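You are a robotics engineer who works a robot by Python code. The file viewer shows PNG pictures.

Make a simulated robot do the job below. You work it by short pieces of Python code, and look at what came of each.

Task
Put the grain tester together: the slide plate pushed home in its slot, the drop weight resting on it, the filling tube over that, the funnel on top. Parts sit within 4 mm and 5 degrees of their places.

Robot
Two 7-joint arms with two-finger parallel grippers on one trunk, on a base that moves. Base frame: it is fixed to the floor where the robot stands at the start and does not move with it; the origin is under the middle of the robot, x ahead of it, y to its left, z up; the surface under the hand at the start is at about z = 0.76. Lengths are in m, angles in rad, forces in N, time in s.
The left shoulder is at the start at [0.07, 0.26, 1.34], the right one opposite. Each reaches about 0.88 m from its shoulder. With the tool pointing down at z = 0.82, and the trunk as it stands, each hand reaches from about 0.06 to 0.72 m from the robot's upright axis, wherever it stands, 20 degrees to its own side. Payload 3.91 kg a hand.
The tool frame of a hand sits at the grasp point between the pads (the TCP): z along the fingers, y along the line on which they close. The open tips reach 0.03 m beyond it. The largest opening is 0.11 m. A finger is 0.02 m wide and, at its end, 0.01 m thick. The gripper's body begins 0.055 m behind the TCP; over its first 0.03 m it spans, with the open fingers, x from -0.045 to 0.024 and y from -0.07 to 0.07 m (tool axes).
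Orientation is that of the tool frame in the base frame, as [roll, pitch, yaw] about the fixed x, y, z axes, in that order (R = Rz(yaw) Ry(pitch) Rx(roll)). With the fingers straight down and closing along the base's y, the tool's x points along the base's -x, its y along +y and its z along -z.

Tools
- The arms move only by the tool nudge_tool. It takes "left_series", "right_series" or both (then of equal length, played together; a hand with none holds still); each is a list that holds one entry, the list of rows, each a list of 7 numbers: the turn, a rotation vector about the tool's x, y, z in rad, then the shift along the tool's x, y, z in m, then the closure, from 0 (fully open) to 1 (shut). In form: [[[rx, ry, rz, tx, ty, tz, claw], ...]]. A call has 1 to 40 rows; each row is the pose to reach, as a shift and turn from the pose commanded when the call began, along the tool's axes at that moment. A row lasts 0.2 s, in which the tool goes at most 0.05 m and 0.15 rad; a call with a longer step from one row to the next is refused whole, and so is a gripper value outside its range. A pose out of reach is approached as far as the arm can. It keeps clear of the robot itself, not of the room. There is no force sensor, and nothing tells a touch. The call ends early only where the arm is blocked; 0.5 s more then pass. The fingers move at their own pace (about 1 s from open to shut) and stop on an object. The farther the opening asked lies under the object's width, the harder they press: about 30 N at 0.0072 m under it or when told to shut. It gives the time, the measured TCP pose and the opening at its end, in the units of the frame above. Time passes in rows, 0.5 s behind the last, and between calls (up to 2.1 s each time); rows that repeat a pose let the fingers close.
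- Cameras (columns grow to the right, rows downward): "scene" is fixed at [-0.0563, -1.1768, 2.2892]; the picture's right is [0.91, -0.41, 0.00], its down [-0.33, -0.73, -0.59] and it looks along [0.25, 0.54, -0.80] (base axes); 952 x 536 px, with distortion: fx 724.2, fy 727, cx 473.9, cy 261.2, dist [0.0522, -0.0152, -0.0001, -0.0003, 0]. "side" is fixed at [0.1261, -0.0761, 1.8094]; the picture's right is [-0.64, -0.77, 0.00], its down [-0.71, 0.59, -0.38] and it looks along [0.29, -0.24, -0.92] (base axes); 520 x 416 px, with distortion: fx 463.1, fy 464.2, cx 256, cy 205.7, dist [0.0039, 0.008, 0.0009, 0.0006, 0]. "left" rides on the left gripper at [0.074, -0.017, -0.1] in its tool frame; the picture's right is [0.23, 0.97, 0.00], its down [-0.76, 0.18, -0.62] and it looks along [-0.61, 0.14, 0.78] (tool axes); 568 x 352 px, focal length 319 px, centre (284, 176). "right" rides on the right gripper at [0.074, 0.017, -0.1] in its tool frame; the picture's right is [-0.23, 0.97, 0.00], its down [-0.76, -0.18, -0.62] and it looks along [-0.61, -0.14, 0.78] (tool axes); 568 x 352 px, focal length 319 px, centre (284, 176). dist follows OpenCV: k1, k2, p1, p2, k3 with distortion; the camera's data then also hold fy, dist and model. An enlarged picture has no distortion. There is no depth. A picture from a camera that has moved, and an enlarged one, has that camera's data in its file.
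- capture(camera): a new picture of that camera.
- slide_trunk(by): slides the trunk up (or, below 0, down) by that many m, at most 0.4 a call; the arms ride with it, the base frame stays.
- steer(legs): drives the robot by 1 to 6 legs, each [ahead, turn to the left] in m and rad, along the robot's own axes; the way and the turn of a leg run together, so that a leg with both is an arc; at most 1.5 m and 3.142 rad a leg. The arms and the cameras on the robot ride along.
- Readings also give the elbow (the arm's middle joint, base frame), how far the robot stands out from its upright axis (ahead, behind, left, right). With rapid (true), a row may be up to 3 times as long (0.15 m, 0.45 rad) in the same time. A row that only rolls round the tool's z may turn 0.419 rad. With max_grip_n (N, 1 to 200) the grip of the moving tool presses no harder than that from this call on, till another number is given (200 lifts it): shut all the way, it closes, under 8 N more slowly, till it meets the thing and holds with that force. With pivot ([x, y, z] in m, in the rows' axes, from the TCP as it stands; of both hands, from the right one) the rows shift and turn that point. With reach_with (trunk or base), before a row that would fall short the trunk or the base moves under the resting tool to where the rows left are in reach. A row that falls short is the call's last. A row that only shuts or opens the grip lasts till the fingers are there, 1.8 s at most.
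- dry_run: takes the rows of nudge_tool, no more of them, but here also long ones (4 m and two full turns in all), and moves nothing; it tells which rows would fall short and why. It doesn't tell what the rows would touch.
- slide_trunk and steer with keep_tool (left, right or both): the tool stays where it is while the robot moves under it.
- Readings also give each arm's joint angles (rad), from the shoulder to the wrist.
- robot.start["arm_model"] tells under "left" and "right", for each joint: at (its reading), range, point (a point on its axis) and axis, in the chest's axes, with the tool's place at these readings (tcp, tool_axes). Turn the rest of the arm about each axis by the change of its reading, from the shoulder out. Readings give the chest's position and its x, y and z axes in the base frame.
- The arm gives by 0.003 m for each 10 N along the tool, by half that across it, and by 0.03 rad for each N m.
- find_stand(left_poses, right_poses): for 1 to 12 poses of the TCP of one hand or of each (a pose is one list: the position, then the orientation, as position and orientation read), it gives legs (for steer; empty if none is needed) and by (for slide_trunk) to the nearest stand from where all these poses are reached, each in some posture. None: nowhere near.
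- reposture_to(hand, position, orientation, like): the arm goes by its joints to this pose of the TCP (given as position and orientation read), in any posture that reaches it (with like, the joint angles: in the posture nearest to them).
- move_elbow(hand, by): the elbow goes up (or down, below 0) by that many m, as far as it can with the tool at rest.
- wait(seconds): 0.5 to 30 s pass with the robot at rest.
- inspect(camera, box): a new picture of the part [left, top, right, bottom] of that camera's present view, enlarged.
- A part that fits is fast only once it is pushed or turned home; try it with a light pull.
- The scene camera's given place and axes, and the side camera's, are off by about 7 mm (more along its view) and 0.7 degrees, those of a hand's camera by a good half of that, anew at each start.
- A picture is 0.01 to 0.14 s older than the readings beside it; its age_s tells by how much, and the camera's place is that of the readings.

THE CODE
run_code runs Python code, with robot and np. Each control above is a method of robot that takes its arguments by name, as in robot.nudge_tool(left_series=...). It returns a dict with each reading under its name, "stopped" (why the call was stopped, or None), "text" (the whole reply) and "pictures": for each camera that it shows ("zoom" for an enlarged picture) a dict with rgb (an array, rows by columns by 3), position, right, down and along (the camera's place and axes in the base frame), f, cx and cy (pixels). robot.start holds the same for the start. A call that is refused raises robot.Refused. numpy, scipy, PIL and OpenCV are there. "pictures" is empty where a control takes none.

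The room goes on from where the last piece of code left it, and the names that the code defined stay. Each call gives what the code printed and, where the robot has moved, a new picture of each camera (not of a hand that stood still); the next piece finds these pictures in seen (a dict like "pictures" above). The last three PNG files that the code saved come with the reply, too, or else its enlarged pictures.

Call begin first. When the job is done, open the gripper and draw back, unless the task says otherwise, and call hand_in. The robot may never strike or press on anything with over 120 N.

Request:
begin()

```text
The code runs in /workdir/runs/start0.
time_s: 0.0
left_position: [0.4542, -0.0485, 1.066]
left_orientation: [-3.141, 0.001, -3.141]
left_opening: 0.1101
left_joint angles: [1.726, -0.133, -1.819, 1.59, -1.299, 0.15, -2.988]
left_elbow: [0.441, 0.1825, 1.3902]
right_position: [0.3681, -0.5379, 1.0638]
right_orientation: [3.141, 0.0, -3.142]
right_opening: 0.1102
right_joint angles: [-0.578, 1.95, 0.168, 2.007, -1.042, 0.108, 2.18]
right_elbow: [0.178, -0.6108, 1.4445]
trunk travel left (down, up): [-0.85, 0.09]
robot x, y, heading: [-0.0023, 0.0002, -0.0]
stands out: [0.501, 0.284, 0.324, 0.69]
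chest position: [-0.0007, -0.0004, 1.3399]
chest axes: [[1.0, 0.0, -0.0002], [0.0, 1.0, 0.0003], [0.0002, -0.0003, 1.0]]
at 0 s; pictures: scene, right, left, side
```

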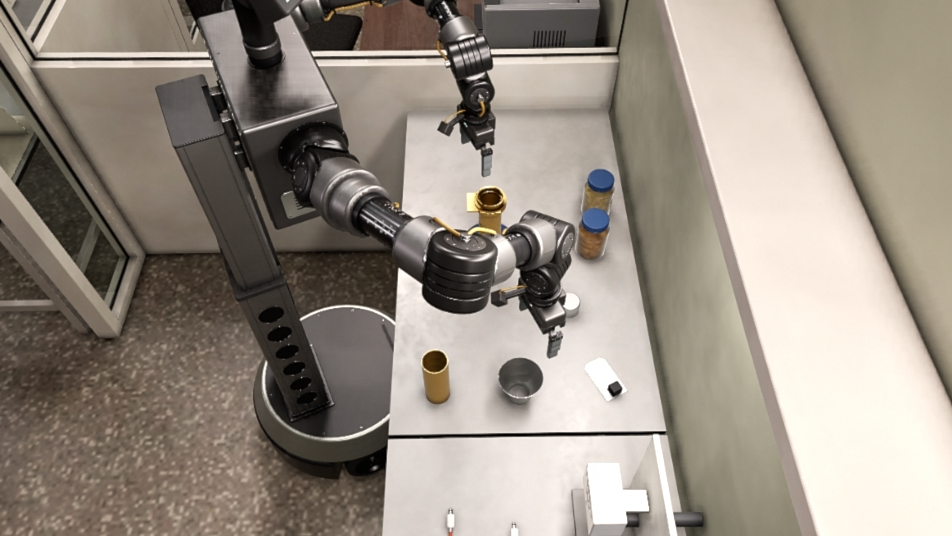

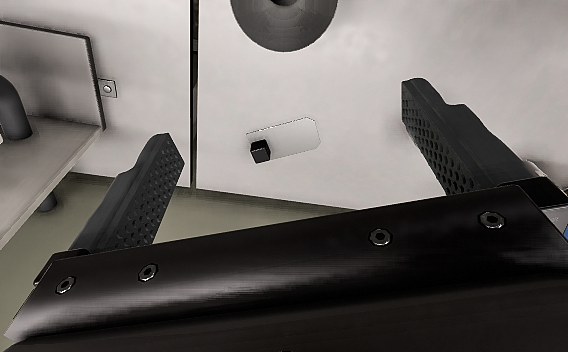

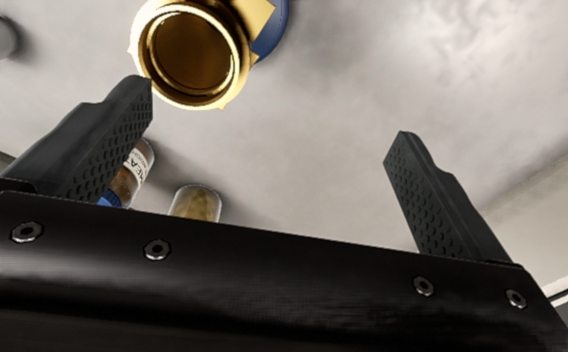

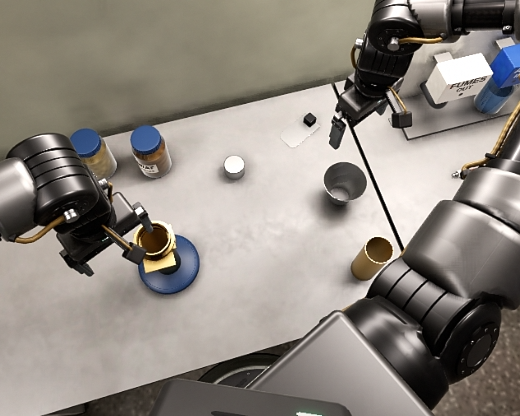

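```python
from PIL import Image
import cv2
print(robot.start.keys())
print(robot.start['arm_model'])
for k,v in robot.start['pictures'].items():
    print(k,{a:b for a,b in v.items() if a!='rgb'})
r=robot.inspect(camera='side',box=[110,200,230,300])
print(r['text'])
print({a:b for a,b in r['pictures']['zoom'].items() if a!='rgb'}, r['pictures']['zoom']['rgb'].shape)
r=robot.inspect(camera='side',box=[200,90,380,230])
r=robot.inspect(camera='scene',box=[440,170,540,250])
```

```text
dict_keys(['stopped', 'text', 'time_s', 'left_position', 'left_orientation', 'left_opening', 'left_joint angles', 'left_elbow', 'right_position', 'right_orientation', 'right_opening', 'right_joint angles', 'right_elbow', 'trunk travel left (down, up)', 'robot x, y, heading', 'stands out', 'chest position', 'chest axes', 'pictures', 'arm_model'])
{'left': {'at': [1.72683, -0.13282, -1.81898, 1.58999, -1.29905, 0.14975, -2.98835], 'range': [[-1.15192, 2.96706], [-0.40143, 2.56563], [-2.56563, 2.56563], [0.03491, 2.51327], [-1.46608, 1.46608], [-2.00713, 2.00713], [-3.00197, 3.00197]], 'point': [[0.0698, 0.1882, 0.0], [0.0698, 0.2605, 0.0], [0.1809, 0.2455, 0.0175], [0.4375, 0.1806, 0.0502], [0.4429, -0.0464, -0.0067], [0.4543, -0.0482, -0.0834], [0.4543, -0.0482, -0.1384]], 'axis': [[0.0, -1.0, 0.0003], [-0.1555, 0.0003, 0.9878], [-0.9791, 0.1324, -0.1542], [0.1829, 0.2431, -0.9526], [-0.9772, 0.1509, -0.1491], [0.1527, 0.9883, -0.0002], [0.0, 0.0002, 1.0]], 'slides': [False, False, False, False, False, False, False], 'tcp': [0.4543, -0.0482, -0.2734], 'tool_axes': [[-1.0, 0.0001, 0.0], [0.0001, 1.0, -0.0002], [0.0, -0.0002, -1.0]]}, 'right': {'at': [-0.57735, 1.95006, 0.16738, 2.00765, -1.04231, 0.10856, 2.17974], 'range': [[-1.15192, 2.96706], [-0.40143, 2.56563], [-2.56563, 2.56563], [0.03491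, 2.51327], [-1.46608, 1.46608], [-2.00713, 2.00713], [-3.00197, 3.00197]], 'point': [[0.0698, -0.1874, 0.0001], [0.0698, -0.2598, 0.0002], [0.0927, -0.3652, 0.0354], [0.1745, -0.6093, 0.105], [0.3638, -0.5305, -0.008], [0.3686, -0.5374, -0.085], [0.3686, -0.5374, -0.14]], 'axis': [[0.0, -1.0, 0.0003], [-0.838, 0.0002, 0.5456], [0.202, -0.9288, 0.3106], [0.3601, 0.3653, 0.8584], [0.5683, -0.8156, 0.1087], [0.8204, 0.5717, -0.0001], [0.0001, -0.0003, -1.0]], 'slides': [False, False, False, False, False, False, False], 'tcp': [0.3686, -0.5375, -0.275], 'tool_axes': [[-1.0, 0.0003, -0.0001], [0.0003, 1.0, -0.0003], [0.0001, -0.0003, -1.0]]}}
scene {'position': array([-0.0563, -1.1768,  2.2892]), 'right': array([ 0.9099, -0.4148,  0.    ]), 'down': array([-0.3337, -0.7321, -0.5938]), 'along': array([ 0.2463,  0.5403, -0.8046]), 'f': 724.2, 'cx': 473.9, 'cy': 261.2, 'fy': 727.0, 'dist': array([ 0.0522, -0.0152, -0.0001, -0.0003,  0.    ]), 'model': 'radial', 'age_s': 0.031}
right {'position': array([ 0.2958, -0.5214,  1.1644]), 'right': array([0.2271, 0.9739, 0.0012]), 'down': array([ 0.7611, -0.1782,  0.6237]), 'along': array([ 0.6076, -0.1408, -0.7816]), 'f': 318.6, 'cx': 284.0, 'cy': 176.0, 'age_s': 0.039}
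left {'position': array([ 0.3813, -0.0655,  1.1661]), 'right': array([-2.280e-01,  9.737e-01, -6.000e-04]), 'down': array([0.7616, 0.1787, 0.6228]), 'along': array([ 0.6065,  0.1415, -0.7823]), 'f': 318.6, 'cx': 284.0, 'cy': 176.0, 'age_s': 0.038}
side {'position': array([ 0.1261, -0.0761,  1.8094]), 'right': array([-0.6407, -0.7678,  0.    ]), 'down': array([-0.7095,  0.592 , -0.3822]), 'along': array([ 0.2934, -0.2448, -0.9241]), 'f': 463.1, 'cx': 256.0, 'cy': 205.7, 'fy': 464.2, 'dist': array([0.0039, 0.008 , 0.0009, 0.0006, 0.    ]), 'model': 'radial', 'age_s': 0.037}
4.18 times; it has an f, cx and cy of its own
{'position': array([ 0.1261, -0.0761,  1.8094]), 'right': array([-0.6407, -0.7678,  0.    ]), 'down': array([-0.7095,  0.592 , -0.3822]), 'along': array([ 0.2934, -0.2448, -0.9241]), 'f': 1936.6, 'cx': 619.6, 'cy': 23.9, 'age_s': 0.037} (417, 520, 3)
at 0 s; pictures: 002_zoom.png, 003_zoom.png, 004_zoom.png
```

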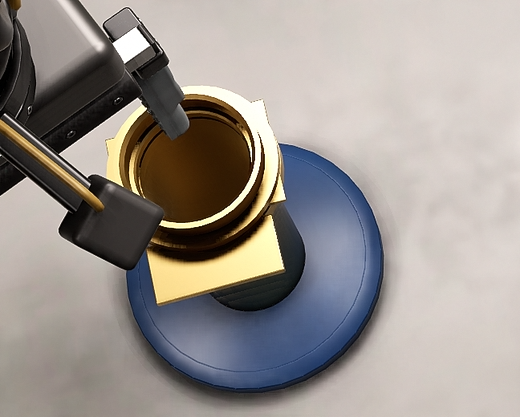

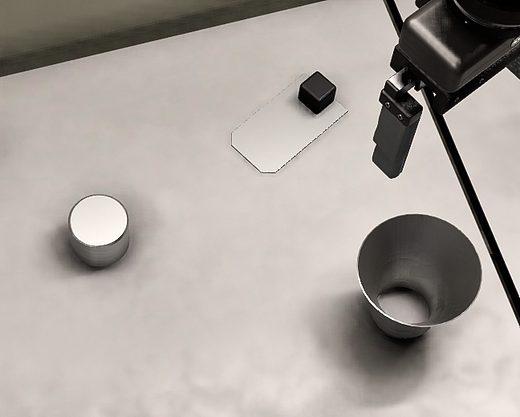

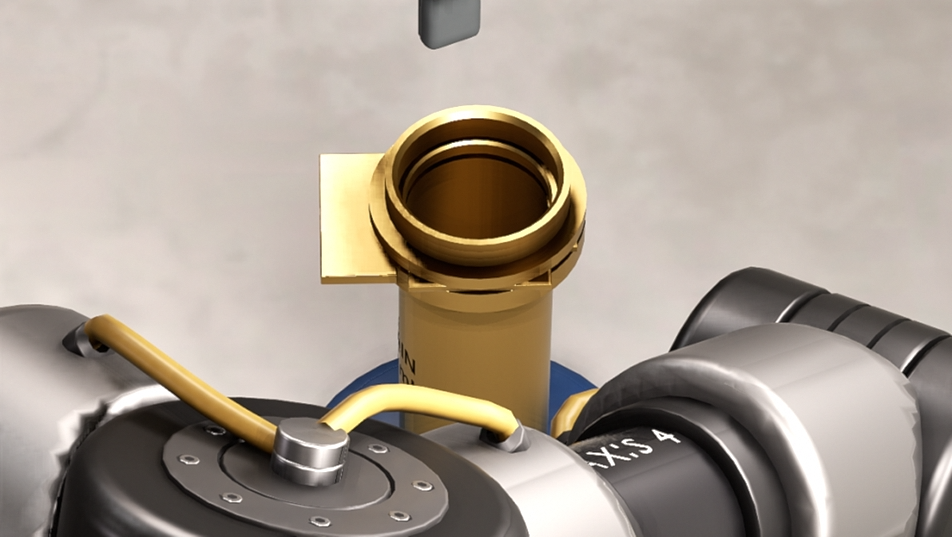

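```python
from scipy.spatial.transform import Rotation as Rot
def ray(c,u,v):
    f=c['f']; fy=c.get('fy',f)
    if 'dist' in c and c['dist'] is not None:
        K=np.array([[f,0,c['cx']],[0,fy,c['cy']],[0,0,1.]])
        x,y=cv2.undistortPoints(np.array([[[u,v]]],float),K,np.array(c['dist'],float)).ravel()
    else:
        x=(u-c['cx'])/f; y=(v-c['cy'])/fy
    d=x*np.array(c['right'])+y*np.array(c['down'])+np.array(c['along'])
    return np.array(c['position']),d/np.linalg.norm(d)
def onz(c,u,v,z):
    o,d=ray(c,u,v); return o+d*(z-o[2])/d[2]
def proj(c,P):
    P=np.atleast_2d(P)-c['position']
    x=P@c['right'];y=P@c['down'];z=P@c['along']
    x=x/z;y=y/z
    if 'dist' in c and c['dist'] is not None:
        k1,k2,p1,p2,k3=c['dist'];r2=x*x+y*y;k=1+k1*r2+k2*r2*r2+k3*r2**3
        x,y=x*k+2*p1*x*y+p2*(r2+2*x*x),y*k+p1*(r2+2*y*y)+2*p2*x*y
    return np.stack([c['cx']+c['f']*x,c['cy']+c.get('fy',c['f'])*y],1)
def tri(obs):
    A=np.zeros((3,3));b=np.zeros(3);R=[]
    for c,u,v in obs:
        o,d=ray(c,u,v);M=np.eye(3)-np.outer(d,d);A+=M;b+=M@o;R.append((o,M))
    p=np.linalg.solve(A,b)
    return p,[round(float(np.linalg.norm(M@(p-o))),4) for o,M in R]
def zoom(cam,box):
    return robot.inspect(camera=cam,box=box)['pictures']['zoom']
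np.set_printoptions(precision=4,suppress=True)
S0=robot.start['pictures']
z1=zoom('scene',[410,335,560,420])
z2=zoom('scene',[540,280,660,410])
z3=zoom('right',[225,95,345,175])
print(tri([(S0['scene'],489,197),(S0['side'],154,238)]))
print(tri([(S0['scene'],435,361),(S0['side'],378,250)]))
print(tri([(S0['scene'],520,376),(S0['side'],345,181)]))
print(tri([(S0['scene'],569,301),(S0['side'],234,163)]))
print(tri([(S0['scene'],615,386),(S0['side'],310,117),(S0['right'],260,146)]))
```

```text
(array([ 0.4747, -0.1076,  0.9415]), [0.0028, 0.0028])
(array([ 0.1817, -0.4486,  0.8934]), [0.001, 0.001])
(array([ 0.3503, -0.5324,  0.8365]), [0.0002, 0.0002])
(array([ 0.5693, -0.3773,  0.7895]), [0.003, 0.003])
(array([ 0.5528, -0.6178,  0.7687]), [0.0048, 0.0072, 0.011])
at 0 s; pictures: 005_zoom.png, 006_zoom.png, 007_zoom.png
```

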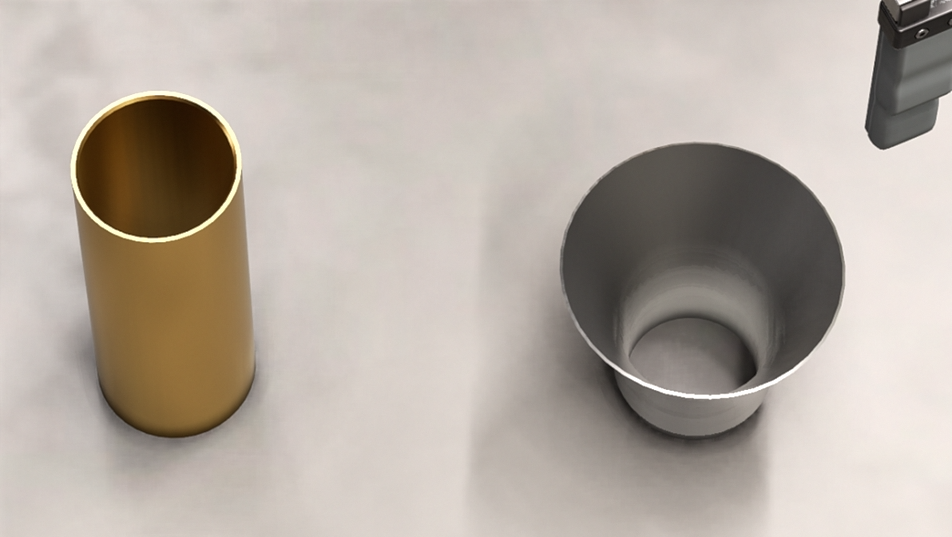

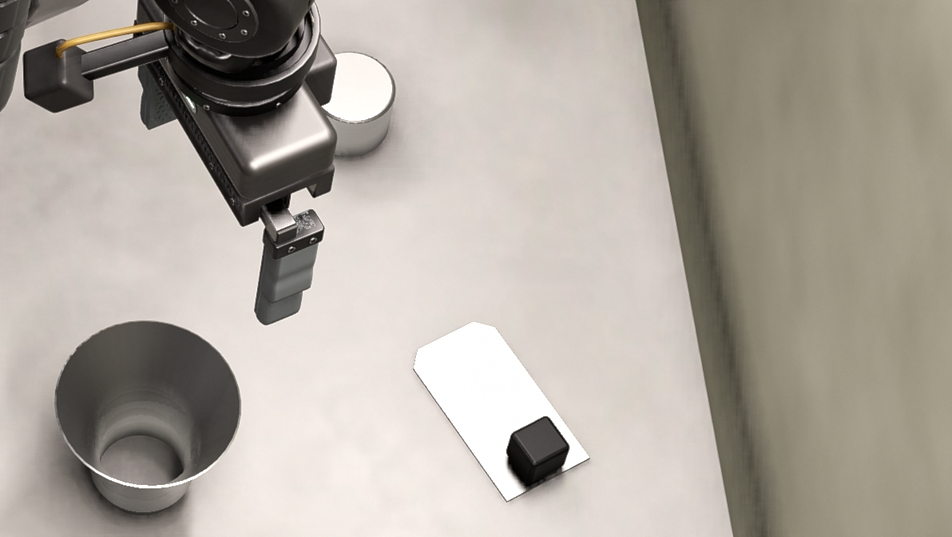

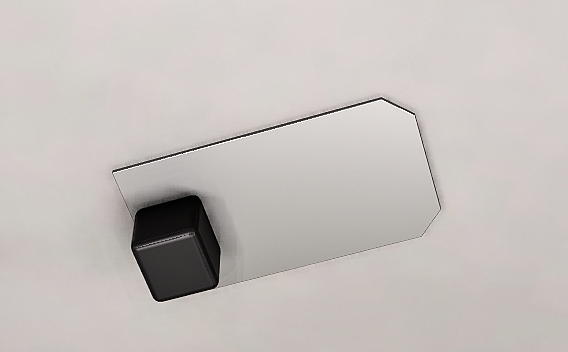

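```python
ST={'last':robot.start}
CL={'left':0.0,'right':0.0}
def upd(r):
    if 'left_position' in r and 'right_position' in r: ST['last']=r
    else:
        d=dict(ST['last']); d.update(r); ST['last']=d
    return r
def pose(h,r=None):
    r=r or ST['last']
    return np.array(r[h+'_position'],float),Rot.from_euler('xyz',r[h+'_orientation']).as_matrix()
CMD={h:pose(h) for h in ('left','right')}
D0=np.diag([-1.,1,-1])
def Rz(a): return Rot.from_euler('z',a,degrees=True).as_matrix()
def Ry(a): return Rot.from_euler('y',a,degrees=True).as_matrix()
def Rx(a): return Rot.from_euler('x',a,degrees=True).as_matrix()
def down(yaw): return Rz(yaw)@D0
def mkrows(h,wps,step=0.03,astep=0.12,claw=None,hold=0):
    p0,R0=CMD[h]; p,R=p0,R0; rows=[]
    c=CL[h] if claw is None else claw
    for (q,Q) in wps:
        q=np.array(q,float); Q=R if Q is None else Q
        rv=Rot.from_matrix(R.T@Q).as_rotvec()
        n=int(max(1,np.ceil(np.linalg.norm(q-p)/step),np.ceil(np.linalg.norm(rv)/astep)))
        for i in range(1,n+1):
            pi=p+(q-p)*i/n; Ri=R@Rot.from_rotvec(rv*i/n).as_matrix()
            rows.append(list(map(float,list(Rot.from_matrix(R0.T@Ri).as_rotvec())+list(R0.T@(pi-p0))+[c])))
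        p,R=q,Q
    rows+= [rows[-1]]*hold
    return rows,p,R
def show(h,r=None):
    r=r or ST['last']
    p,R=pose(h,r)
    e=Rot.from_matrix(R@CMD[h][1].T).as_rotvec()
    print(h,'t',r.get('time_s'),'pos',p,'err mm',np.round((p-CMD[h][0])*1e3,1),'rot err deg',np.round(np.degrees(e),2),'open',r[h+'_opening'],'q',np.round(r[h+'_joint angles'],2),'stopped',r.get('stopped'))
def go(h,*wps,step=0.03,astep=0.12,claw=None,hold=0,quiet=False,**kw):
    rows,p,R=mkrows(h,wps,step,astep,claw,hold)
    r=upd(robot.nudge_tool(**{h+'_series':[rows]},**kw))
    if claw is not None: CL[h]=claw
    CMD[h]=(p,R)
    if not quiet or r['stopped']: show(h,r)
    if r['stopped']:
        print(r['text']); CMD[h]=pose(h,r); raise RuntimeError('stopped')
    return r
def dry(h,*wps,step=0.05,astep=0.15):
    rows,p,R=mkrows(h,wps,step,astep)
    print(robot.dry_run(**{h+'_series':[rows]})['text'])
def shot(h,box=None):
    c=(robot.inspect(camera=h,box=box)['pictures']['zoom'] if box is not None else robot.capture(camera=h)['pictures'][h])
    c=dict(c)
    if h in ('left','right'): c['tcp']=pose(h); c['hand']=h
    return c
def boxat(c,P,w):
    u,v=proj(c,P)[0]; H,W=c['rgb'].shape[:2]; hh=w*H/W
    l=min(max(u-w/2,0),W-w); t=min(max(v-hh/2,0),H-hh)
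    return [int(round(l)),int(round(t)),int(round(l+w)),int(round(t+hh))]
def save(c,name,scale=1):
    im=Image.fromarray(np.asarray(c['rgb'] if isinstance(c,dict) else c,dtype=np.uint8))
    if scale!=1: im=im.resize((int(im.width*scale),int(im.height*scale)),Image.BICUBIC)
    im.save(name)
# rough plate corners
for uv in [(112,171),(381,98),(415,114),(441,208),(422,236)]: print(onz(z3,*uv,0.76))
r=go('right',([0.55,-0.58,0.93],down(0)))
print(r['text'])
```

```text
[ 0.5203 -0.6307  0.76  ]
[ 0.514  -0.5383  0.76  ]
[ 0.5222 -0.5286  0.76  ]
[ 0.5598 -0.5261  0.76  ]
[ 0.5696 -0.5343  0.76  ]
right t 1.9 pos [ 0.4952 -0.5678  0.9726] err mm [-54.8  12.2  42.6] rot err deg [ 0.09 -0.   -0.02] open 0.1102 q [-1.16  2.42  0.01  1.46 -0.3   0.41  2.34] stopped None
time_s: 1.9
left_position: [0.4537, -0.0488, 1.0662]
left_orientation: [-3.141, 0.001, -3.141]
left_opening: 0.1101
left_joint angles: [1.728, -0.134, -1.819, 1.588, -1.299, 0.15, -2.99]
left_elbow: [0.441, 0.1825, 1.3902]
right_position: [0.4952, -0.5678, 0.9726]
right_orientation: [3.14, 0.0, -3.142]
right_opening: 0.1102
right_joint angles: [-1.161, 2.421, 0.01, 1.461, -0.302, 0.41, 2.344]
right_elbow: [0.3428, -0.5105, 1.4249]
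right hand out of reach, approached as far as the arm can: row 6 (row 6: joint 1 at its end (1 is at the shoulder); short by 0.013 m and 0.0 rad)
right joints allow a turn about the tool's z of: [0.698, -5.411]
trunk travel left (down, up): [-0.85, 0.09]
robot x, y, heading: [-0.0023, 0.0002, -0.0]
stands out: [0.549, 0.284, 0.324, 0.637]
chest position: [-0.0001, -0.0003, 1.3403]
chest axes: [[1.0, 0.0, 0.0006], [0.0, 1.0, 0.0004], [-0.0006, -0.0004, 1.0]]
at 2 s; pictures: scene, right, side
```

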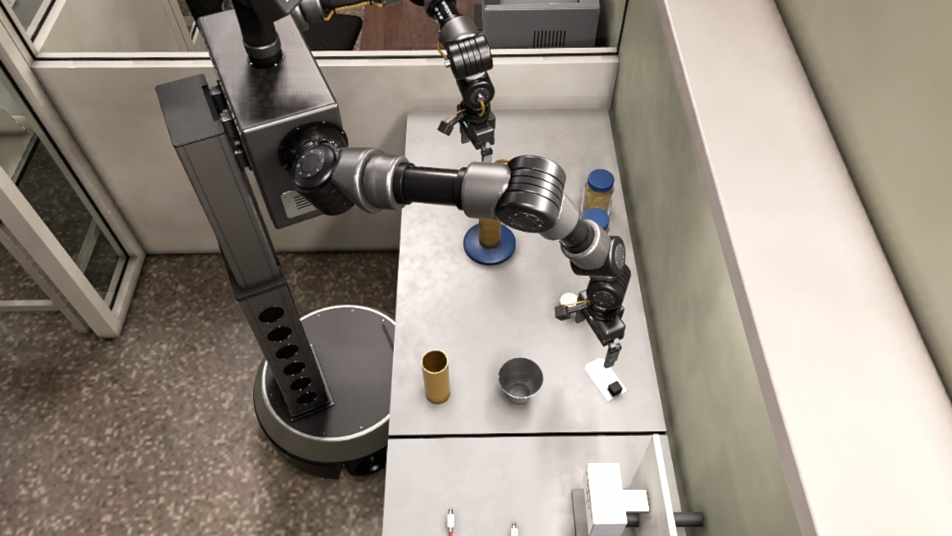

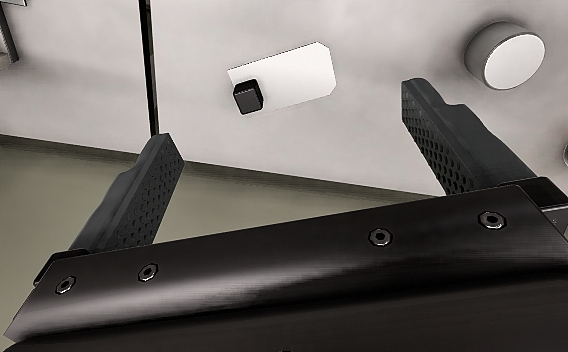

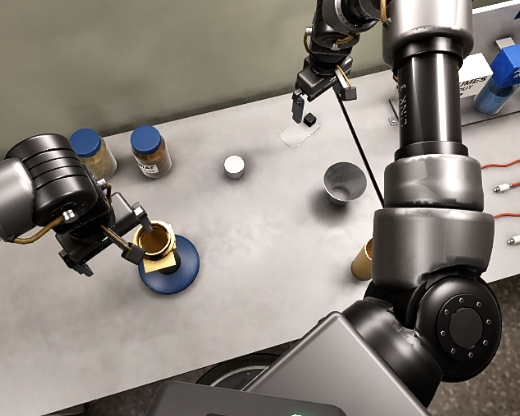

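```python
CMD['right']=pose('right')
def go(h,*wps,step=0.03,astep=0.12,claw=None,hold=0,quiet=False,**kw):
    rows,p,R=mkrows(h,wps,step,astep,claw,hold)
    r=upd(robot.nudge_tool(**{h+'_series':[rows]},**kw))
    if claw is not None: CL[h]=claw
    CMD[h]=(p,R)
    bad=r['stopped'] or 'out of reach' in r['text'] or 'short by' in r['text']
    if not quiet or bad: show(h,r)
    if bad:
        print(r['text']); CMD[h]=pose(h,r); raise RuntimeError('stopped')
    return r
AM=robot.start['arm_model']
def fk(h,q,chest=None):
    m=AM[h]; R=np.eye(3); t=np.zeros(3); pts=[]
    for i in range(7):
        a=np.array(m['axis'][i]); a=a/np.linalg.norm(a); p=np.array(m['point'][i])
        pts.append(R@p+t)
        Ri=Rot.from_rotvec(a*(q[i]-m['at'][i])).as_matrix()
        t=t+R@(p-Ri@p); R=R@Ri
    c=np.array(ST['last']['chest position']) if chest is None else np.array(chest)
    return R@np.array(m['tcp'])+t+c, R@np.array(m['tool_axes']).T, np.array(pts)+c
print(fk('right',ST['last']['right_joint angles'])[:2])
from scipy.optimize import least_squares
def ik(h,p,R,q0,chest=None,w=0.01):
    rg=np.array(AM[h]['range']); mid=rg.mean(1); half=(rg[:,1]-rg[:,0])/2
    def f(q):
        a,B,_=fk(h,q,chest)
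        return np.r_[(a-p)*10,Rot.from_matrix(B@R.T).as_rotvec()*3,w*((q-mid)/half)**3]
    s=least_squares(f,np.clip(q0,rg[:,0]+.01,rg[:,1]-.01),bounds=(rg[:,0],rg[:,1]),max_nfev=80)
    return s.x,np.linalg.norm(s.fun[:6]),np.min(np.minimum(s.x-rg[:,0],rg[:,1]-s.x))
rng=np.random.default_rng(0)
def iks(h,p,R,chest=None,n=12):
    rg=np.array(AM[h]['range']); out=[]
    for i in range(n):
        q,e,m=ik(h,np.array(p),R,rng.uniform(rg[:,0],rg[:,1]),chest,0.05)
        if e<0.01 and not any(np.abs(q-o[0]).max()<0.25 for o in out): out.append((q,m))
    for q,m in sorted(out,key=lambda o:-o[1]): print('   ',np.round(q,2),'margin %.2f'%m,'elbow',np.round(fk(h,q,chest)[2][3],2))
    return out
for cz in (1.34,1.2):
  for name,p,yaw in [('knob',[0.545,-0.615,0.79],95),('knob',[0.545,-0.615,0.79],5),('ins',[0.42,-0.085,0.95],-24),('ins',[0.42,-0.085,0.95],-114),('tube',[0.18,-0.45,0.88],0),('top',[0.475,-0.108,1.15],0)]:
    print(cz,name,yaw); iks('right',p,down(yaw),[0,0,cz],8)
```

```text
(array([ 0.495 , -0.5672,  0.9735]), array([[-1.    ,  0.0004, -0.001 ],
       [ 0.0004,  1.    , -0.0003],
       [ 0.001 , -0.0003, -1.    ]]))
1.34 knob 95
1.34 knob 5
1.34 ins -24
1.34 ins -114
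1.34 tube 0
    [ 0.16  1.48 -1.12  2.28 -0.79 -0.64  2.07] margin 0.23 elbow [ 0.09 -0.63  1.28]
    [ 1.33  0.36  2.42  2.28  1.1  -0.65  2.13] margin 0.15 elbow [ 0.4  -0.41  1.23]
    [ 2.9   1.69  2.47  2.28 -0.86 -0.65  2.06] margin 0.07 elbow [ 0.08 -0.63  1.27]
    [-0.45  0.09  0.49  2.28  0.71 -2.01 -1.07] margin 0.00 elbow [-0.07 -0.31  0.99]
1.34 top 0
1.2 knob 95
    [1.45 0.44 2.18 0.7  1.1  0.34 1.8 ] margin 0.36 elbow [ 0.4  -0.45  1.14]
    [ 1.39  0.83 -1.97  0.68 -1.12  0.32 -0.14] margin 0.34 elbow [ 0.34 -0.52  1.14]
    [ 0.73  0.5   0.65  0.82 -0.89 -1.73 -1.57] margin 0.28 elbow [ 0.3  -0.46  0.97]
    [ 1.07  0.41  0.65  0.4   1.34 -1.17  2.65] margin 0.13 elbow [ 0.38 -0.43  1.06]
1.2 knob 5
    [ 1.39  0.83 -1.96  0.67 -1.13  0.32  1.43] margin 0.34 elbow [ 0.34 -0.52  1.14]
    [ 0.71  0.47  0.66  0.87 -0.78 -1.75 -0.1 ] margin 0.26 elbow [ 0.3  -0.45  0.97]
    [1.59 0.49 2.55 0.9  0.7  0.56 2.98] margin 0.01 elbow [ 0.4  -0.45  1.18]
1.2 ins -24
1.2 ins -114
    [ 1.94  0.17 -2.02  2.09 -1.06  0.14 -0.85] margin 0.41 elbow [ 0.43 -0.29  1.33]
1.2 tube 0
1.2 top 0
    [ 2.56  0.12 -2.36  1.88 -0.69  0.77 -3.  ] margin 0.00 elbow [ 0.3  -0.28  1.5 ]
at 2 s; pictures: none, as the robot has not moved
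```

```python
def rodr(a,t):
    K=np.array([[0,-a[2],a[1]],[a[2],0,-a[0]],[-a[1],a[0],0]]); return np.eye(3)+np.sin(t)*K+(1-np.cos(t))*K@K
AMn={h:dict(ax=np.array(AM[h]['axis'])/np.linalg.norm(AM[h]['axis'],axis=1)[:,None],pt=np.array(AM[h]['point']),at=np.array(AM[h]['at']),rg=np.array(AM[h]['range']),tcp=np.array(AM[h]['tcp']),T=np.array(AM[h]['tool_axes']).T) for h in AM}
def fkj(h,q,c):
    m=AMn[h]; R=np.eye(3); t=np.array(c,float); P=[];A=[]
    for i in range(7):
        p=m['pt'][i]; P.append(R@p+t); A.append(R@m['ax'][i])
        Ri=rodr(m['ax'][i],q[i]-m['at'][i]); t=t+R@(p-Ri@p); R=R@Ri
    e=R@m['tcp']+t; P=np.array(P);A=np.array(A)
    return e,R@m['T'],P,np.r_[np.cross(A,e-P).T,A.T]
def ik(h,p,R,q,c,it=60):
    rg=AMn[h]['rg']; q=np.array(q,float); mid=rg.mean(1); half=(rg[:,1]-rg[:,0])/2
    for k in range(it):
        e,B,P,J=fkj(h,q,c)
        er=np.r_[p-e,Rot.from_matrix(R@B.T).as_rotvec()]
        W=np.array([3,3,3,1,1,1.]); Jw=J*W[:,None]
        Ji=Jw.T@np.linalg.inv(Jw@Jw.T+1e-3*np.eye(6))
        dq=Ji@(er*W)
        if k<it-6:
            n=np.linalg.svd(J)[2][-1]; dq+= n*(n@(-0.3*((q-mid)/half)**5))
        dq*=min(1,0.5/np.abs(dq).max())
        q=np.clip(q+dq,rg[:,0],rg[:,1])
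    return q,np.linalg.norm(er*W),np.min(np.minimum(q-rg[:,0],rg[:,1]-q)),P
def iks(h,p,R,c=None,n=12):
    c=ST['last']['chest position'] if c is None else c
    rg=AMn[h]['rg']; out=[]
    for i in range(n):
        q,e,m,P=ik(h,np.array(p),R,rng.uniform(rg[:,0],rg[:,1]),c)
        if e<0.003 and not any(np.abs(q-o[0]).max()<0.3 for o in out): out.append((q,m,P))
    out.sort(key=lambda o:-o[1])
    for q,m,P in out[:4]: print('   ',np.round(q,2),'margin %.2f'%m,'elbow',np.round(P[3],2))
    return out
for cz in (1.34,1.2,1.1):
  for name,p,yaw in [('knob',[0.545,-0.615,0.79],87),('ins',[0.42,-0.085,0.95],-24),('tube',[0.18,-0.45,0.88],0),('top',[0.475,-0.108,1.15],0)]:
    print(cz,name,yaw); iks('right',p,down(yaw),[0,0,cz],25)
```

```text
1.34 knob 87
1.34 ins -24
    [ 1.57  0.15 -2.06  1.91 -1.1  -0.16 -2.58] margin 0.36 elbow [ 0.45 -0.29  1.32]
1.34 tube 0
    [-0.2   1.45 -0.72  2.28 -0.86 -0.65  2.07] margin 0.23 elbow [ 0.08 -0.63  1.27]
    [ 0.39  1.49 -1.37  2.28 -0.76 -0.64  2.07] margin 0.23 elbow [ 0.1  -0.63  1.29]
    [ 1.28  0.31  2.35  2.28  1.2  -0.65  2.14] margin 0.21 elbow [ 0.4  -0.4   1.22]
    [ 2.94  1.69  2.43  2.28 -0.86 -0.65  2.07] margin 0.03 elbow [ 0.08 -0.63  1.27]
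1.34 top 0
1.2 knob 87
    [1.42 0.44 2.11 0.64 1.17 0.28 2.01] margin 0.30 elbow [ 0.39 -0.45  1.13]
    [ 1.35  0.82 -1.83  0.62 -1.19  0.25 -0.08] margin 0.27 elbow [ 0.34 -0.52  1.13]
    [ 0.67  0.43  0.59  0.98 -0.36 -1.77 -1.88] margin 0.24 elbow [ 0.3  -0.43  0.95]
    [ 1.25  0.47  1.38  0.28  1.38 -0.39  2.51] margin 0.09 elbow [ 0.38 -0.46  1.1 ]
1.2 ins -24
    [ 1.92  0.18 -1.98  2.09 -1.1   0.13 -2.42] margin 0.36 elbow [ 0.43 -0.3   1.32]
1.2 tube 0
1.2 top 0
1.1 knob 87
    [1.69 0.38 2.1  0.96 1.15 0.42 1.8 ] margin 0.32 elbow [ 0.41 -0.42  1.13]
    [ 1.63  0.92 -1.97  0.86 -1.32  0.26  0.02] margin 0.15 elbow [ 0.32 -0.54  1.1 ]
1.1 ins -24
    [ 2.15  0.21 -1.92  2.1  -1.1   0.39 -2.41] margin 0.37 elbow [ 0.39 -0.31  1.3 ]
1.1 tube 0
1.1 top 0
    [ 2.5   0.18 -1.98  1.61 -1.35  0.9   2.9 ] margin 0.10 elbow [ 0.31 -0.3   1.4 ]
at 2 s; pictures: none, as the robot has not moved
```

```python
L0=shot('left',[100,0,320,136])
dry('left',([0.43,0.10,1.15],down(0)))
dry('right',([0.45,-0.50,1.08],down(0)))
for yaw in (-90,-60,-30,0,30,60,90):
    print('top',yaw); iks('right',[0.475,-0.108,1.13],down(yaw),[0,0,1.34],10)
for yaw in (0,45,90):
    print('free',yaw); iks('right',[0.47,-0.42,1.10],down(yaw),[0,0,1.34],15)
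```

```text
every row is in reach
every row is in reach
top -90
    [ 1.98  0.25 -1.99  1.93 -1.15  0.27 -1.49] margin 0.32 elbow [ 0.42 -0.33  1.48]
top -60
top -30
    [ 2.01  0.24 -2.03  1.93 -1.1   0.28 -2.52] margin 0.37 elbow [ 0.41 -0.32  1.49]
top 0
top 30
    [ 1.95  0.26 -1.93  1.92 -1.2   0.26  2.69] margin 0.26 elbow [ 0.42 -0.33  1.47]
top 60
    [ 1.97  0.25 -1.96  1.93 -1.17  0.26  2.17] margin 0.30 elbow [ 0.42 -0.33  1.47]
top 90
    [ 1.98  0.25 -1.98  1.93 -1.15  0.27  1.65] margin 0.31 elbow [ 0.42 -0.33  1.48]
free 0
    [-0.88  2.33  0.5   1.94 -0.93  0.25  2.53] margin 0.24 elbow [ 0.3  -0.52  1.49]
    [ 1.96  1.   -2.06  1.91 -1.35  0.14  2.45] margin 0.12 elbow [ 0.29 -0.56  1.41]
    [ 2.06 -0.15  2.22  1.95  0.88  0.26  2.98] margin 0.02 elbow [ 0.41 -0.23  1.5 ]
free 45
    [-0.86  2.35  0.45  1.95 -0.89  0.25  1.75] margin 0.21 elbow [ 0.3  -0.52  1.5 ]
free 90
    [-0.86  2.36  0.45  1.95 -0.88  0.26  0.97] margin 0.21 elbow [ 0.3  -0.52  1.5 ]
    [ 1.97 -0.2   2.07  1.93  1.05  0.22  1.45] margin 0.20 elbow [ 0.42 -0.21  1.47]
    [ 1.97  0.99 -2.08  1.91 -1.34  0.15  0.88] margin 0.13 elbow [ 0.29 -0.56  1.42]
at 2 s; pictures: scene, side, 010_zoom.png
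```

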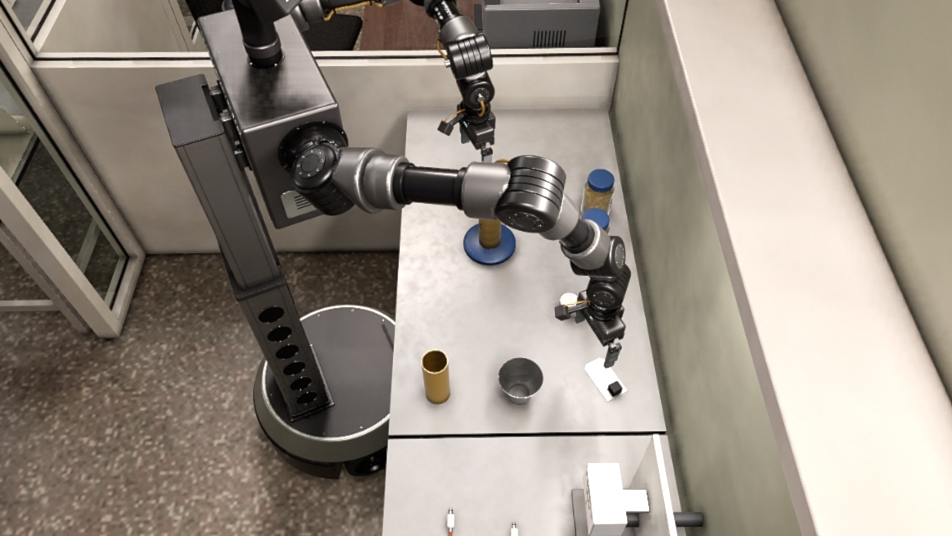

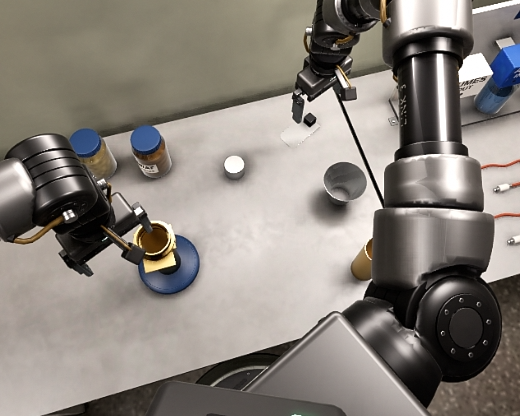

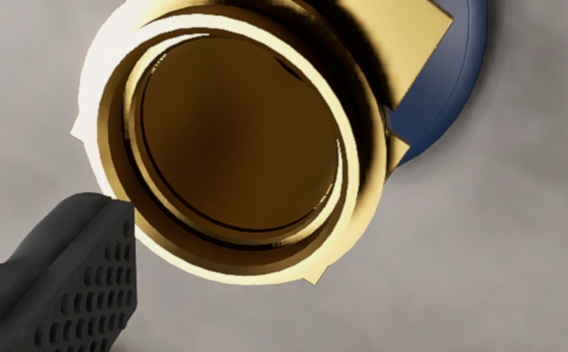

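```python
def camof(h,pR=None):
    p,R=pR or pose(h)
    s=-1 if h=='left' else 1
    c0=S0[h]; p0,R0=pose(h,robot.start)
    T=R@R0.T
    return dict(position=p+T@(c0['position']-p0),right=T@c0['right'],down=T@c0['down'],along=T@c0['along'],f=c0['f'],cx=284.,cy=176.,rgb=np.zeros((352,568,3)))
CMD['left']=pose('left')
M0=np.array([0.472,-0.105,0.935])
LV=[]
for i,yaw in enumerate([30,100,170,240,310]):
    go('left',([0.47,-0.10,1.07],down(yaw)),astep=0.14,hold=1)
    c=shot('left',boxat(camof('left'),M0,220)); LV.append(c); save(c,f'lv{i}.png',2)
```

```text
left t 3.2 pos [ 0.47   -0.0997  1.0705] err mm [0.  0.3 0.5] rot err deg [0.   0.07 0.17] open 0.1101 q [ 1.78 -0.29 -1.92  1.37 -1.2   0.28 -2.51] stopped None
left t 5.5 pos [ 0.4715 -0.101   1.068 ] err mm [ 1.5 -1.  -2. ] rot err deg [ 0.18  0.3  -0.04] open 0.1101 q [ 1.76 -0.29 -1.89  1.35 -1.24  0.26 -1.32] stopped None
left t 7.7 pos [ 0.4707 -0.0994  1.0705] err mm [0.7 0.6 0.5] rot err deg [-0.04  0.3  -0.08] open 0.1101 q [ 1.78 -0.28 -1.9   1.36 -1.23  0.28 -0.09] stopped None
left t 9.9 pos [ 0.4712 -0.1004  1.0695] err mm [ 1.2 -0.4 -0.5] rot err deg [-0.    0.11 -0.01] open 0.1101 q [ 1.77 -0.29 -1.89  1.35 -1.24  0.26  1.13] stopped None
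left t 12.2 pos [ 0.4702 -0.101   1.0707] err mm [ 0.2 -1.   0.7] rot err deg [ 0.18 -0.04  0.12] open 0.1101 q [ 1.76 -0.29 -1.88  1.35 -1.25  0.26  2.35] stopped None
at 12 s; pictures: scene, left, side, lv2.png, lv3.png, lv4.png
```

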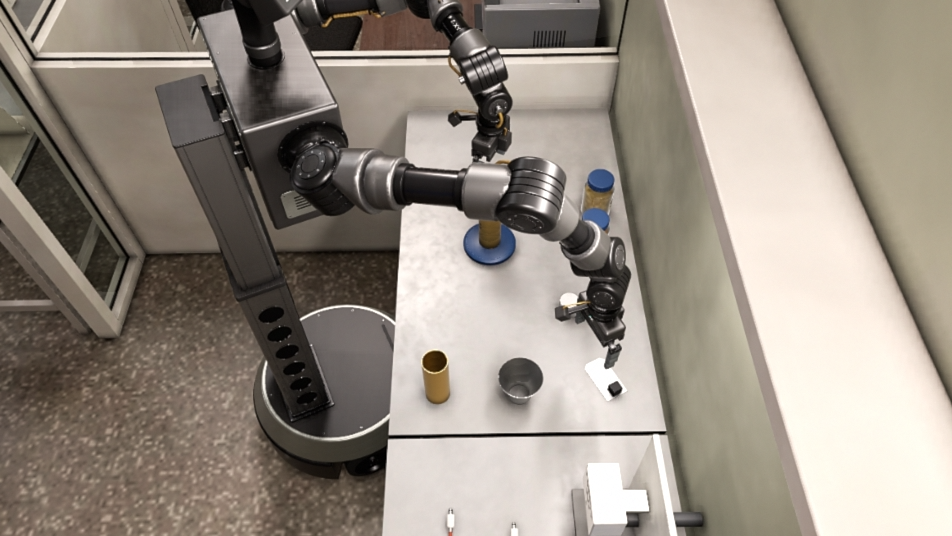

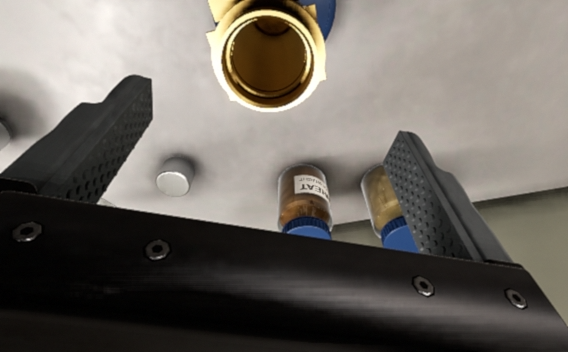

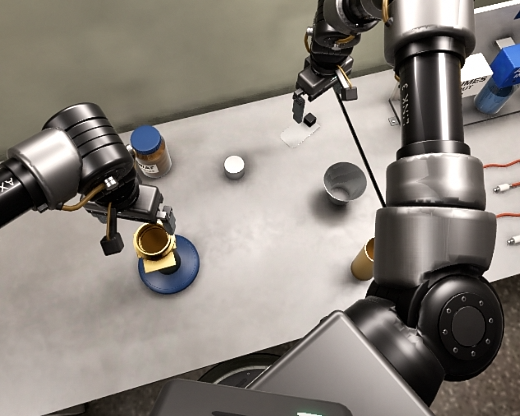

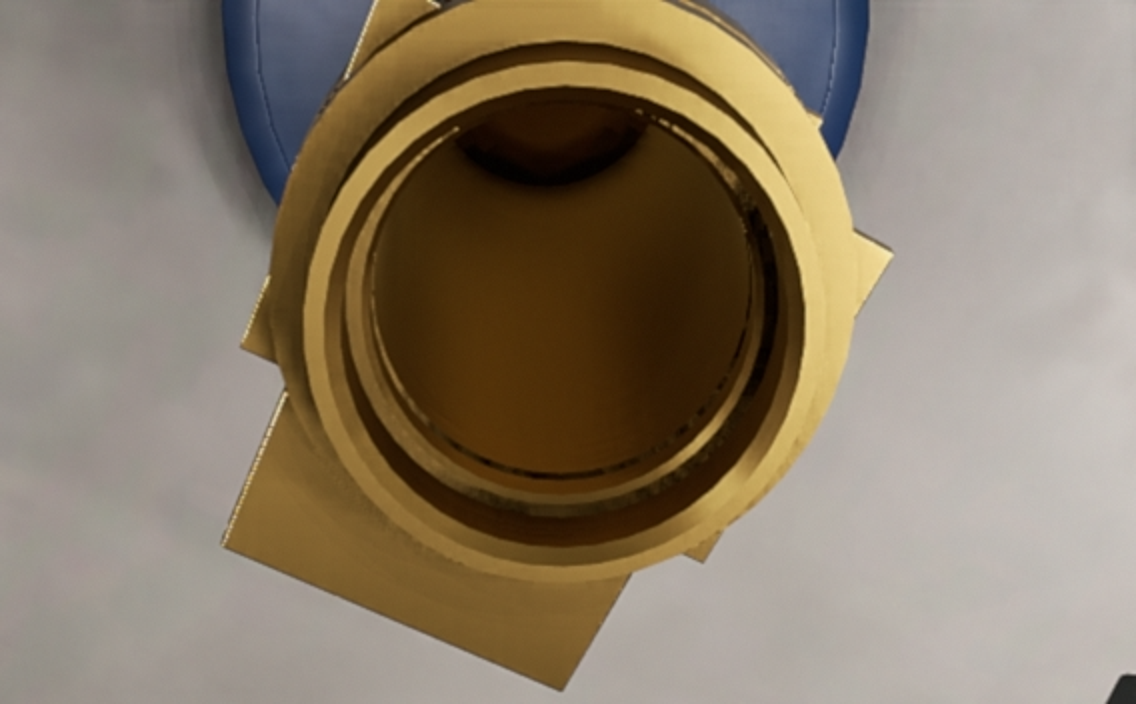

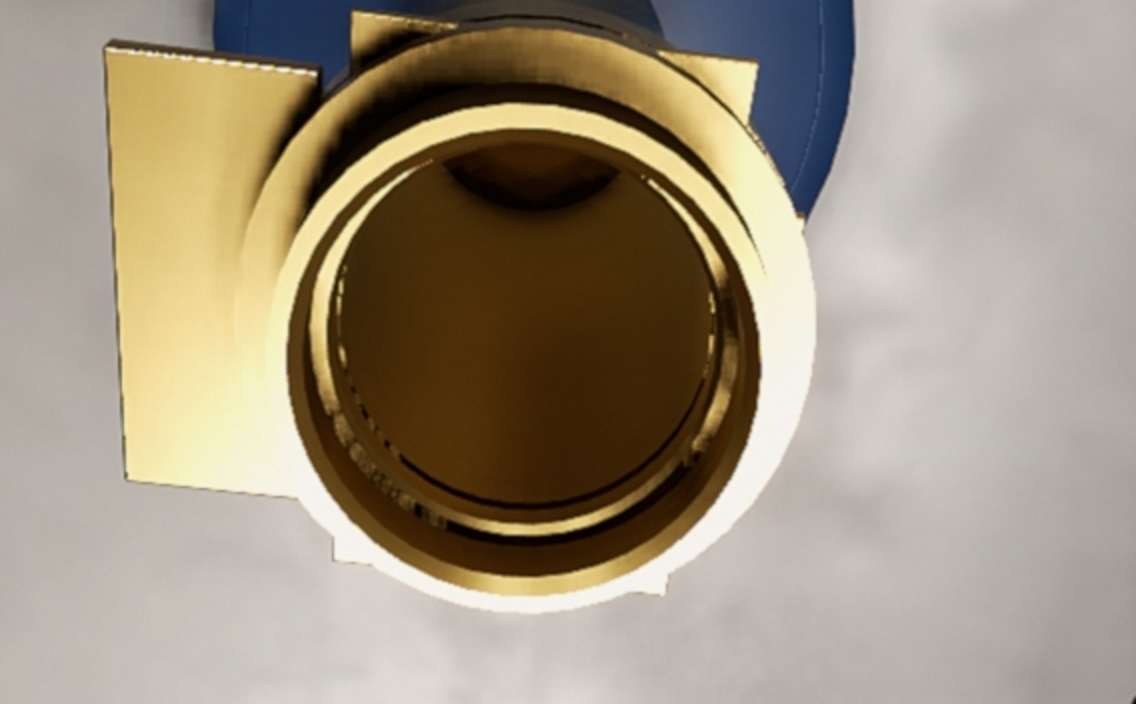

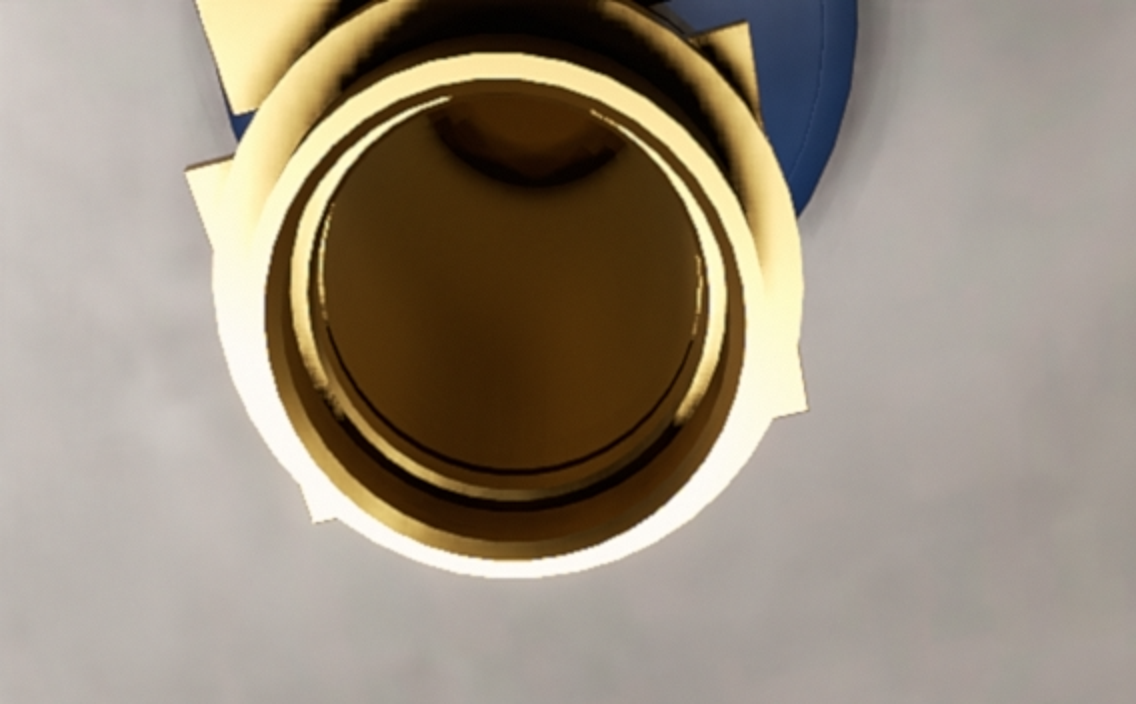

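View /workdir/runs/start0/lv0.png

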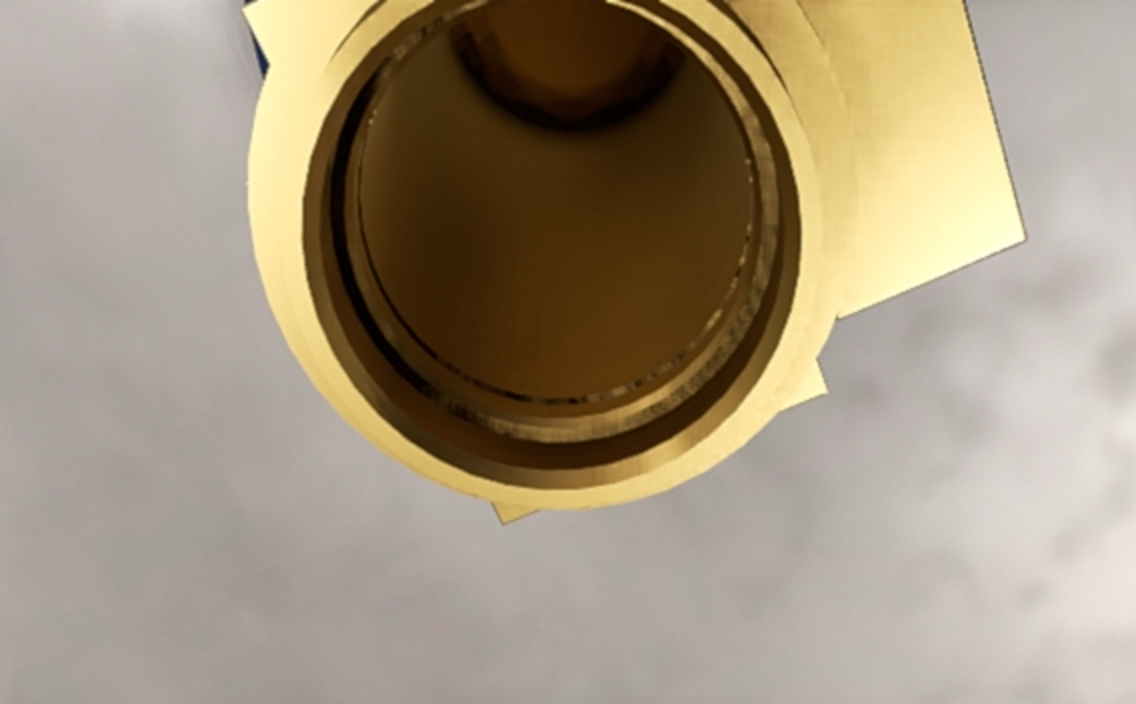

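View /workdir/runs/start0/lv1.png

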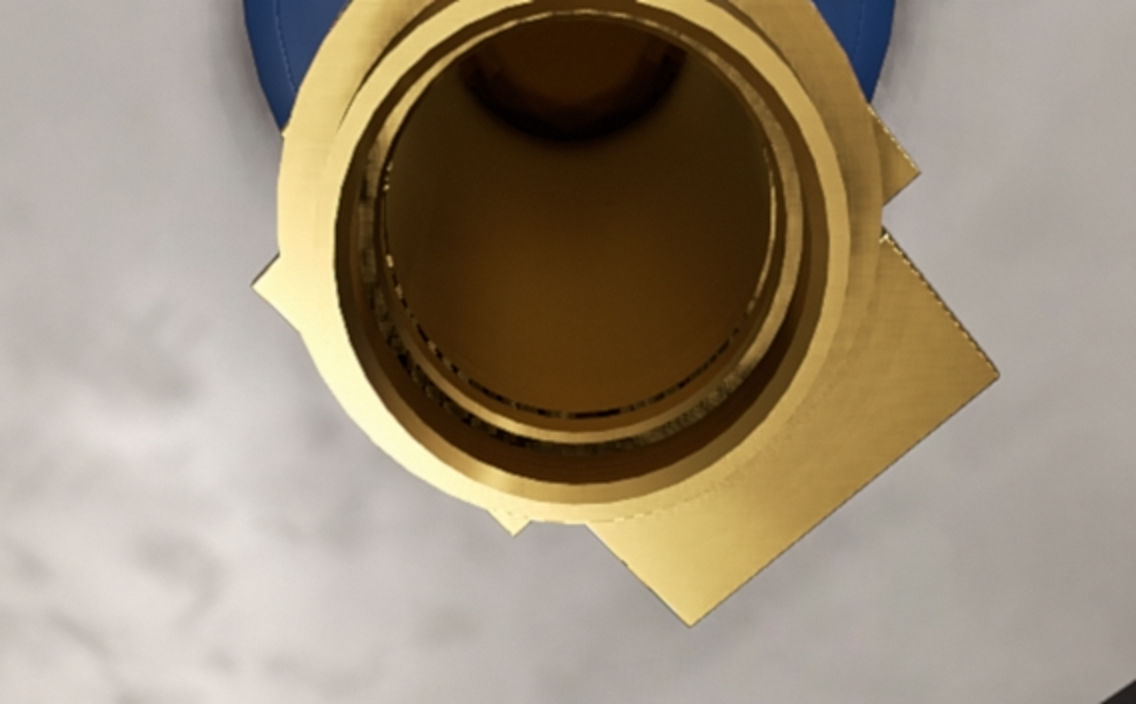

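```python
CAL={'left':np.zeros(6),'right':np.zeros(6)}
def corr(c,x=None):
    x=CAL[c['hand']] if x is None else x
    C=np.array([c['right'],c['down'],c['along']]).T
    U,_,Vt=np.linalg.svd(C); C=U@Vt
    C2=C@Rot.from_rotvec(x[3:]).as_matrix()
    d=dict(c); d['position']=c['position']+C@x[:3]; d['right'],d['down'],d['along']=C2.T
    return d
def ba(h,obs,init,sig=0.0003,fixcal=False):
    # obs: list of (cam,{name:(u,v)},scale)
    names=sorted({n for c,o,s in obs for n in o})
    def f(x):
        cal=CAL[h] if fixcal else x[:6]
        res=[x[:3]/0.004,x[3:6]/0.006]
        for c,o,s in obs:
            cc=corr(c,cal)
            for n,uv in o.items():
                P=x[6+3*names.index(n):9+3*names.index(n)]
                dist=np.linalg.norm(P-cc['position'])
                res.append((proj(cc,P)[0]-np.array(uv)/s)*dist/cc['f']/sig)
        return np.concatenate(res)
    s=least_squares(f,np.r_[np.zeros(6),np.tile(init,len(names))])
    cov=np.linalg.inv(s.jac.T@s.jac); sd=np.sqrt(np.diag(cov))
    print('cal mm',s.x[:3]*1e3,'deg',np.degrees(s.x[3:6]),'sd',sd[:3]*1e3,np.degrees(sd[3:6]),'rms mm',np.sqrt(np.mean(s.fun[6:]**2))*sig*1e3)
    P={n:s.x[6+3*i:9+3*i] for i,n in enumerate(names)}
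    for i,n in enumerate(names): print(n,P[n],sd[6+3*i:9+3*i]*1e3)
    return s.x[:6],P,s
obsL=[(LV[0],dict(SL=(1026,239),NL=(827,392),FL=(503,524),FR=(244,10)),2),
(LV[1],dict(SL=(690,626),SR=(998,376),NL=(514,535),NR=(919,174),FL=(252,288)),2),
(LV[2],dict(SL=(224,545),SR=(563,690),NL=(242,346),NR=(703,562),FR=(892,254)),2),
(LV[3],dict(SL=(105,47),SR=(126,479),NL=(352,14),NR=(334,560),FL=(756,63),FR=(665,595)),2),
(LV[4],dict(NL=(747,24),NR=(187,171),FL=(807,409),FR=(314,523)),2)]
cal,PM,s=ba('left',obsL,M0)
print(np.round(s.fun[6:].reshape(-1,2)*0.3,2))
def tl(yaw,tilt): return Rz(yaw)@Ry(-tilt)@D0
def viewpose(h,T,R,d,uv=(284,80)):
    c=camof(h,(np.zeros(3),R)); o,dr=ray(c,*uv)
    return (np.array(T)-dr*d-o,R)
for yaw,tilt in [(-24,50),(-40,50),(-60,50),(-114,50),(-90,50)]:
    p,R=viewpose('left',[0.44,-0.09,0.925],tl(yaw,tilt),0.27); print(yaw,p); iks('left',p,R,n=15)
```

```text
cal mm [ 0.8694 -2.9089 -1.4904] deg [0.1388 0.4507 0.4312] sd [1.1203 3.5528 3.8404] [0.2303 0.2713 0.3054] rms mm 0.5236358613307586
FL [ 0.5092 -0.0821  0.9182] [ 1.7209  0.8509 11.7684]
FR [ 0.4768 -0.1569  0.9178] [ 0.4496  2.548  11.7799]
NL [ 0.4583 -0.0597  0.9179] [ 0.6223  1.7901 11.7436]
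NR [ 0.4259 -0.1344  0.9186] [ 2.0128  1.543  11.7126]
SL [ 0.423  -0.0541  0.9141] [ 2.1656  2.0668 11.952 ]
SR [ 0.3978 -0.1128  0.9148] [ 3.2727  0.7297 11.9285]
[[-0.15  0.38]
 [-0.06  0.61]
 [ 0.01  0.66]
 [-0.23  0.79]
 [-0.14 -0.29]
 [-0.46 -0.06]
 [-0.24 -0.02]
 [-0.65  0.17]
 [ 0.05 -0.18]
 [ 0.92  0.64]
 [ 0.72  0.57]
 [ 1.04  0.65]
 [ 0.81  0.45]
 [ 1.14  0.48]
 [-0.25 -0.68]
 [-0.15 -0.49]
 [ 0.2  -0.95]
 [-0.12 -0.68]
 [ 0.03 -0.19]
 [-0.19 -0.95]
 [-0.57 -0.2 ]
 [-0.42  0.04]
 [-0.68 -0.24]
 [-0.46 -0.44]]
-24 [ 0.3179 -0.0419  1.0032]
    [ 0.56  0.14 -1.44  2.29 -0.71 -1.88  1.78] margin 0.13 elbow [0.27 0.28 1.02]
-40 [ 0.3359 -0.0101  1.0032]
    [ 0.46  0.32 -1.17  2.39 -0.86 -1.48  1.53] margin 0.13 elbow [0.24 0.35 1.02]
-60 [0.3695 0.0207 1.0032]
    [ 0.69  0.56 -1.22  2.34 -0.79 -0.91  1.4 ] margin 0.18 elbow [0.29 0.44 1.09]
    [-0.07 -0.25 -0.54  2.34  1.2  -1.79 -1.72] margin 0.15 elbow [0.07 0.15 0.98]
-114 [0.4881 0.0321 1.0032]
    [ 1.28  0.44 -1.6   1.5  -0.88  0.46  0.68] margin 0.59 elbow [0.41 0.39 1.24]
-90 [0.4343 0.0411 1.0032]
    [ 1.03  0.64 -1.39  1.97 -0.76 -0.09  1.05] margin 0.54 elbow [0.35 0.46 1.18]
at 12 s; pictures: none, as the robot has not moved
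```

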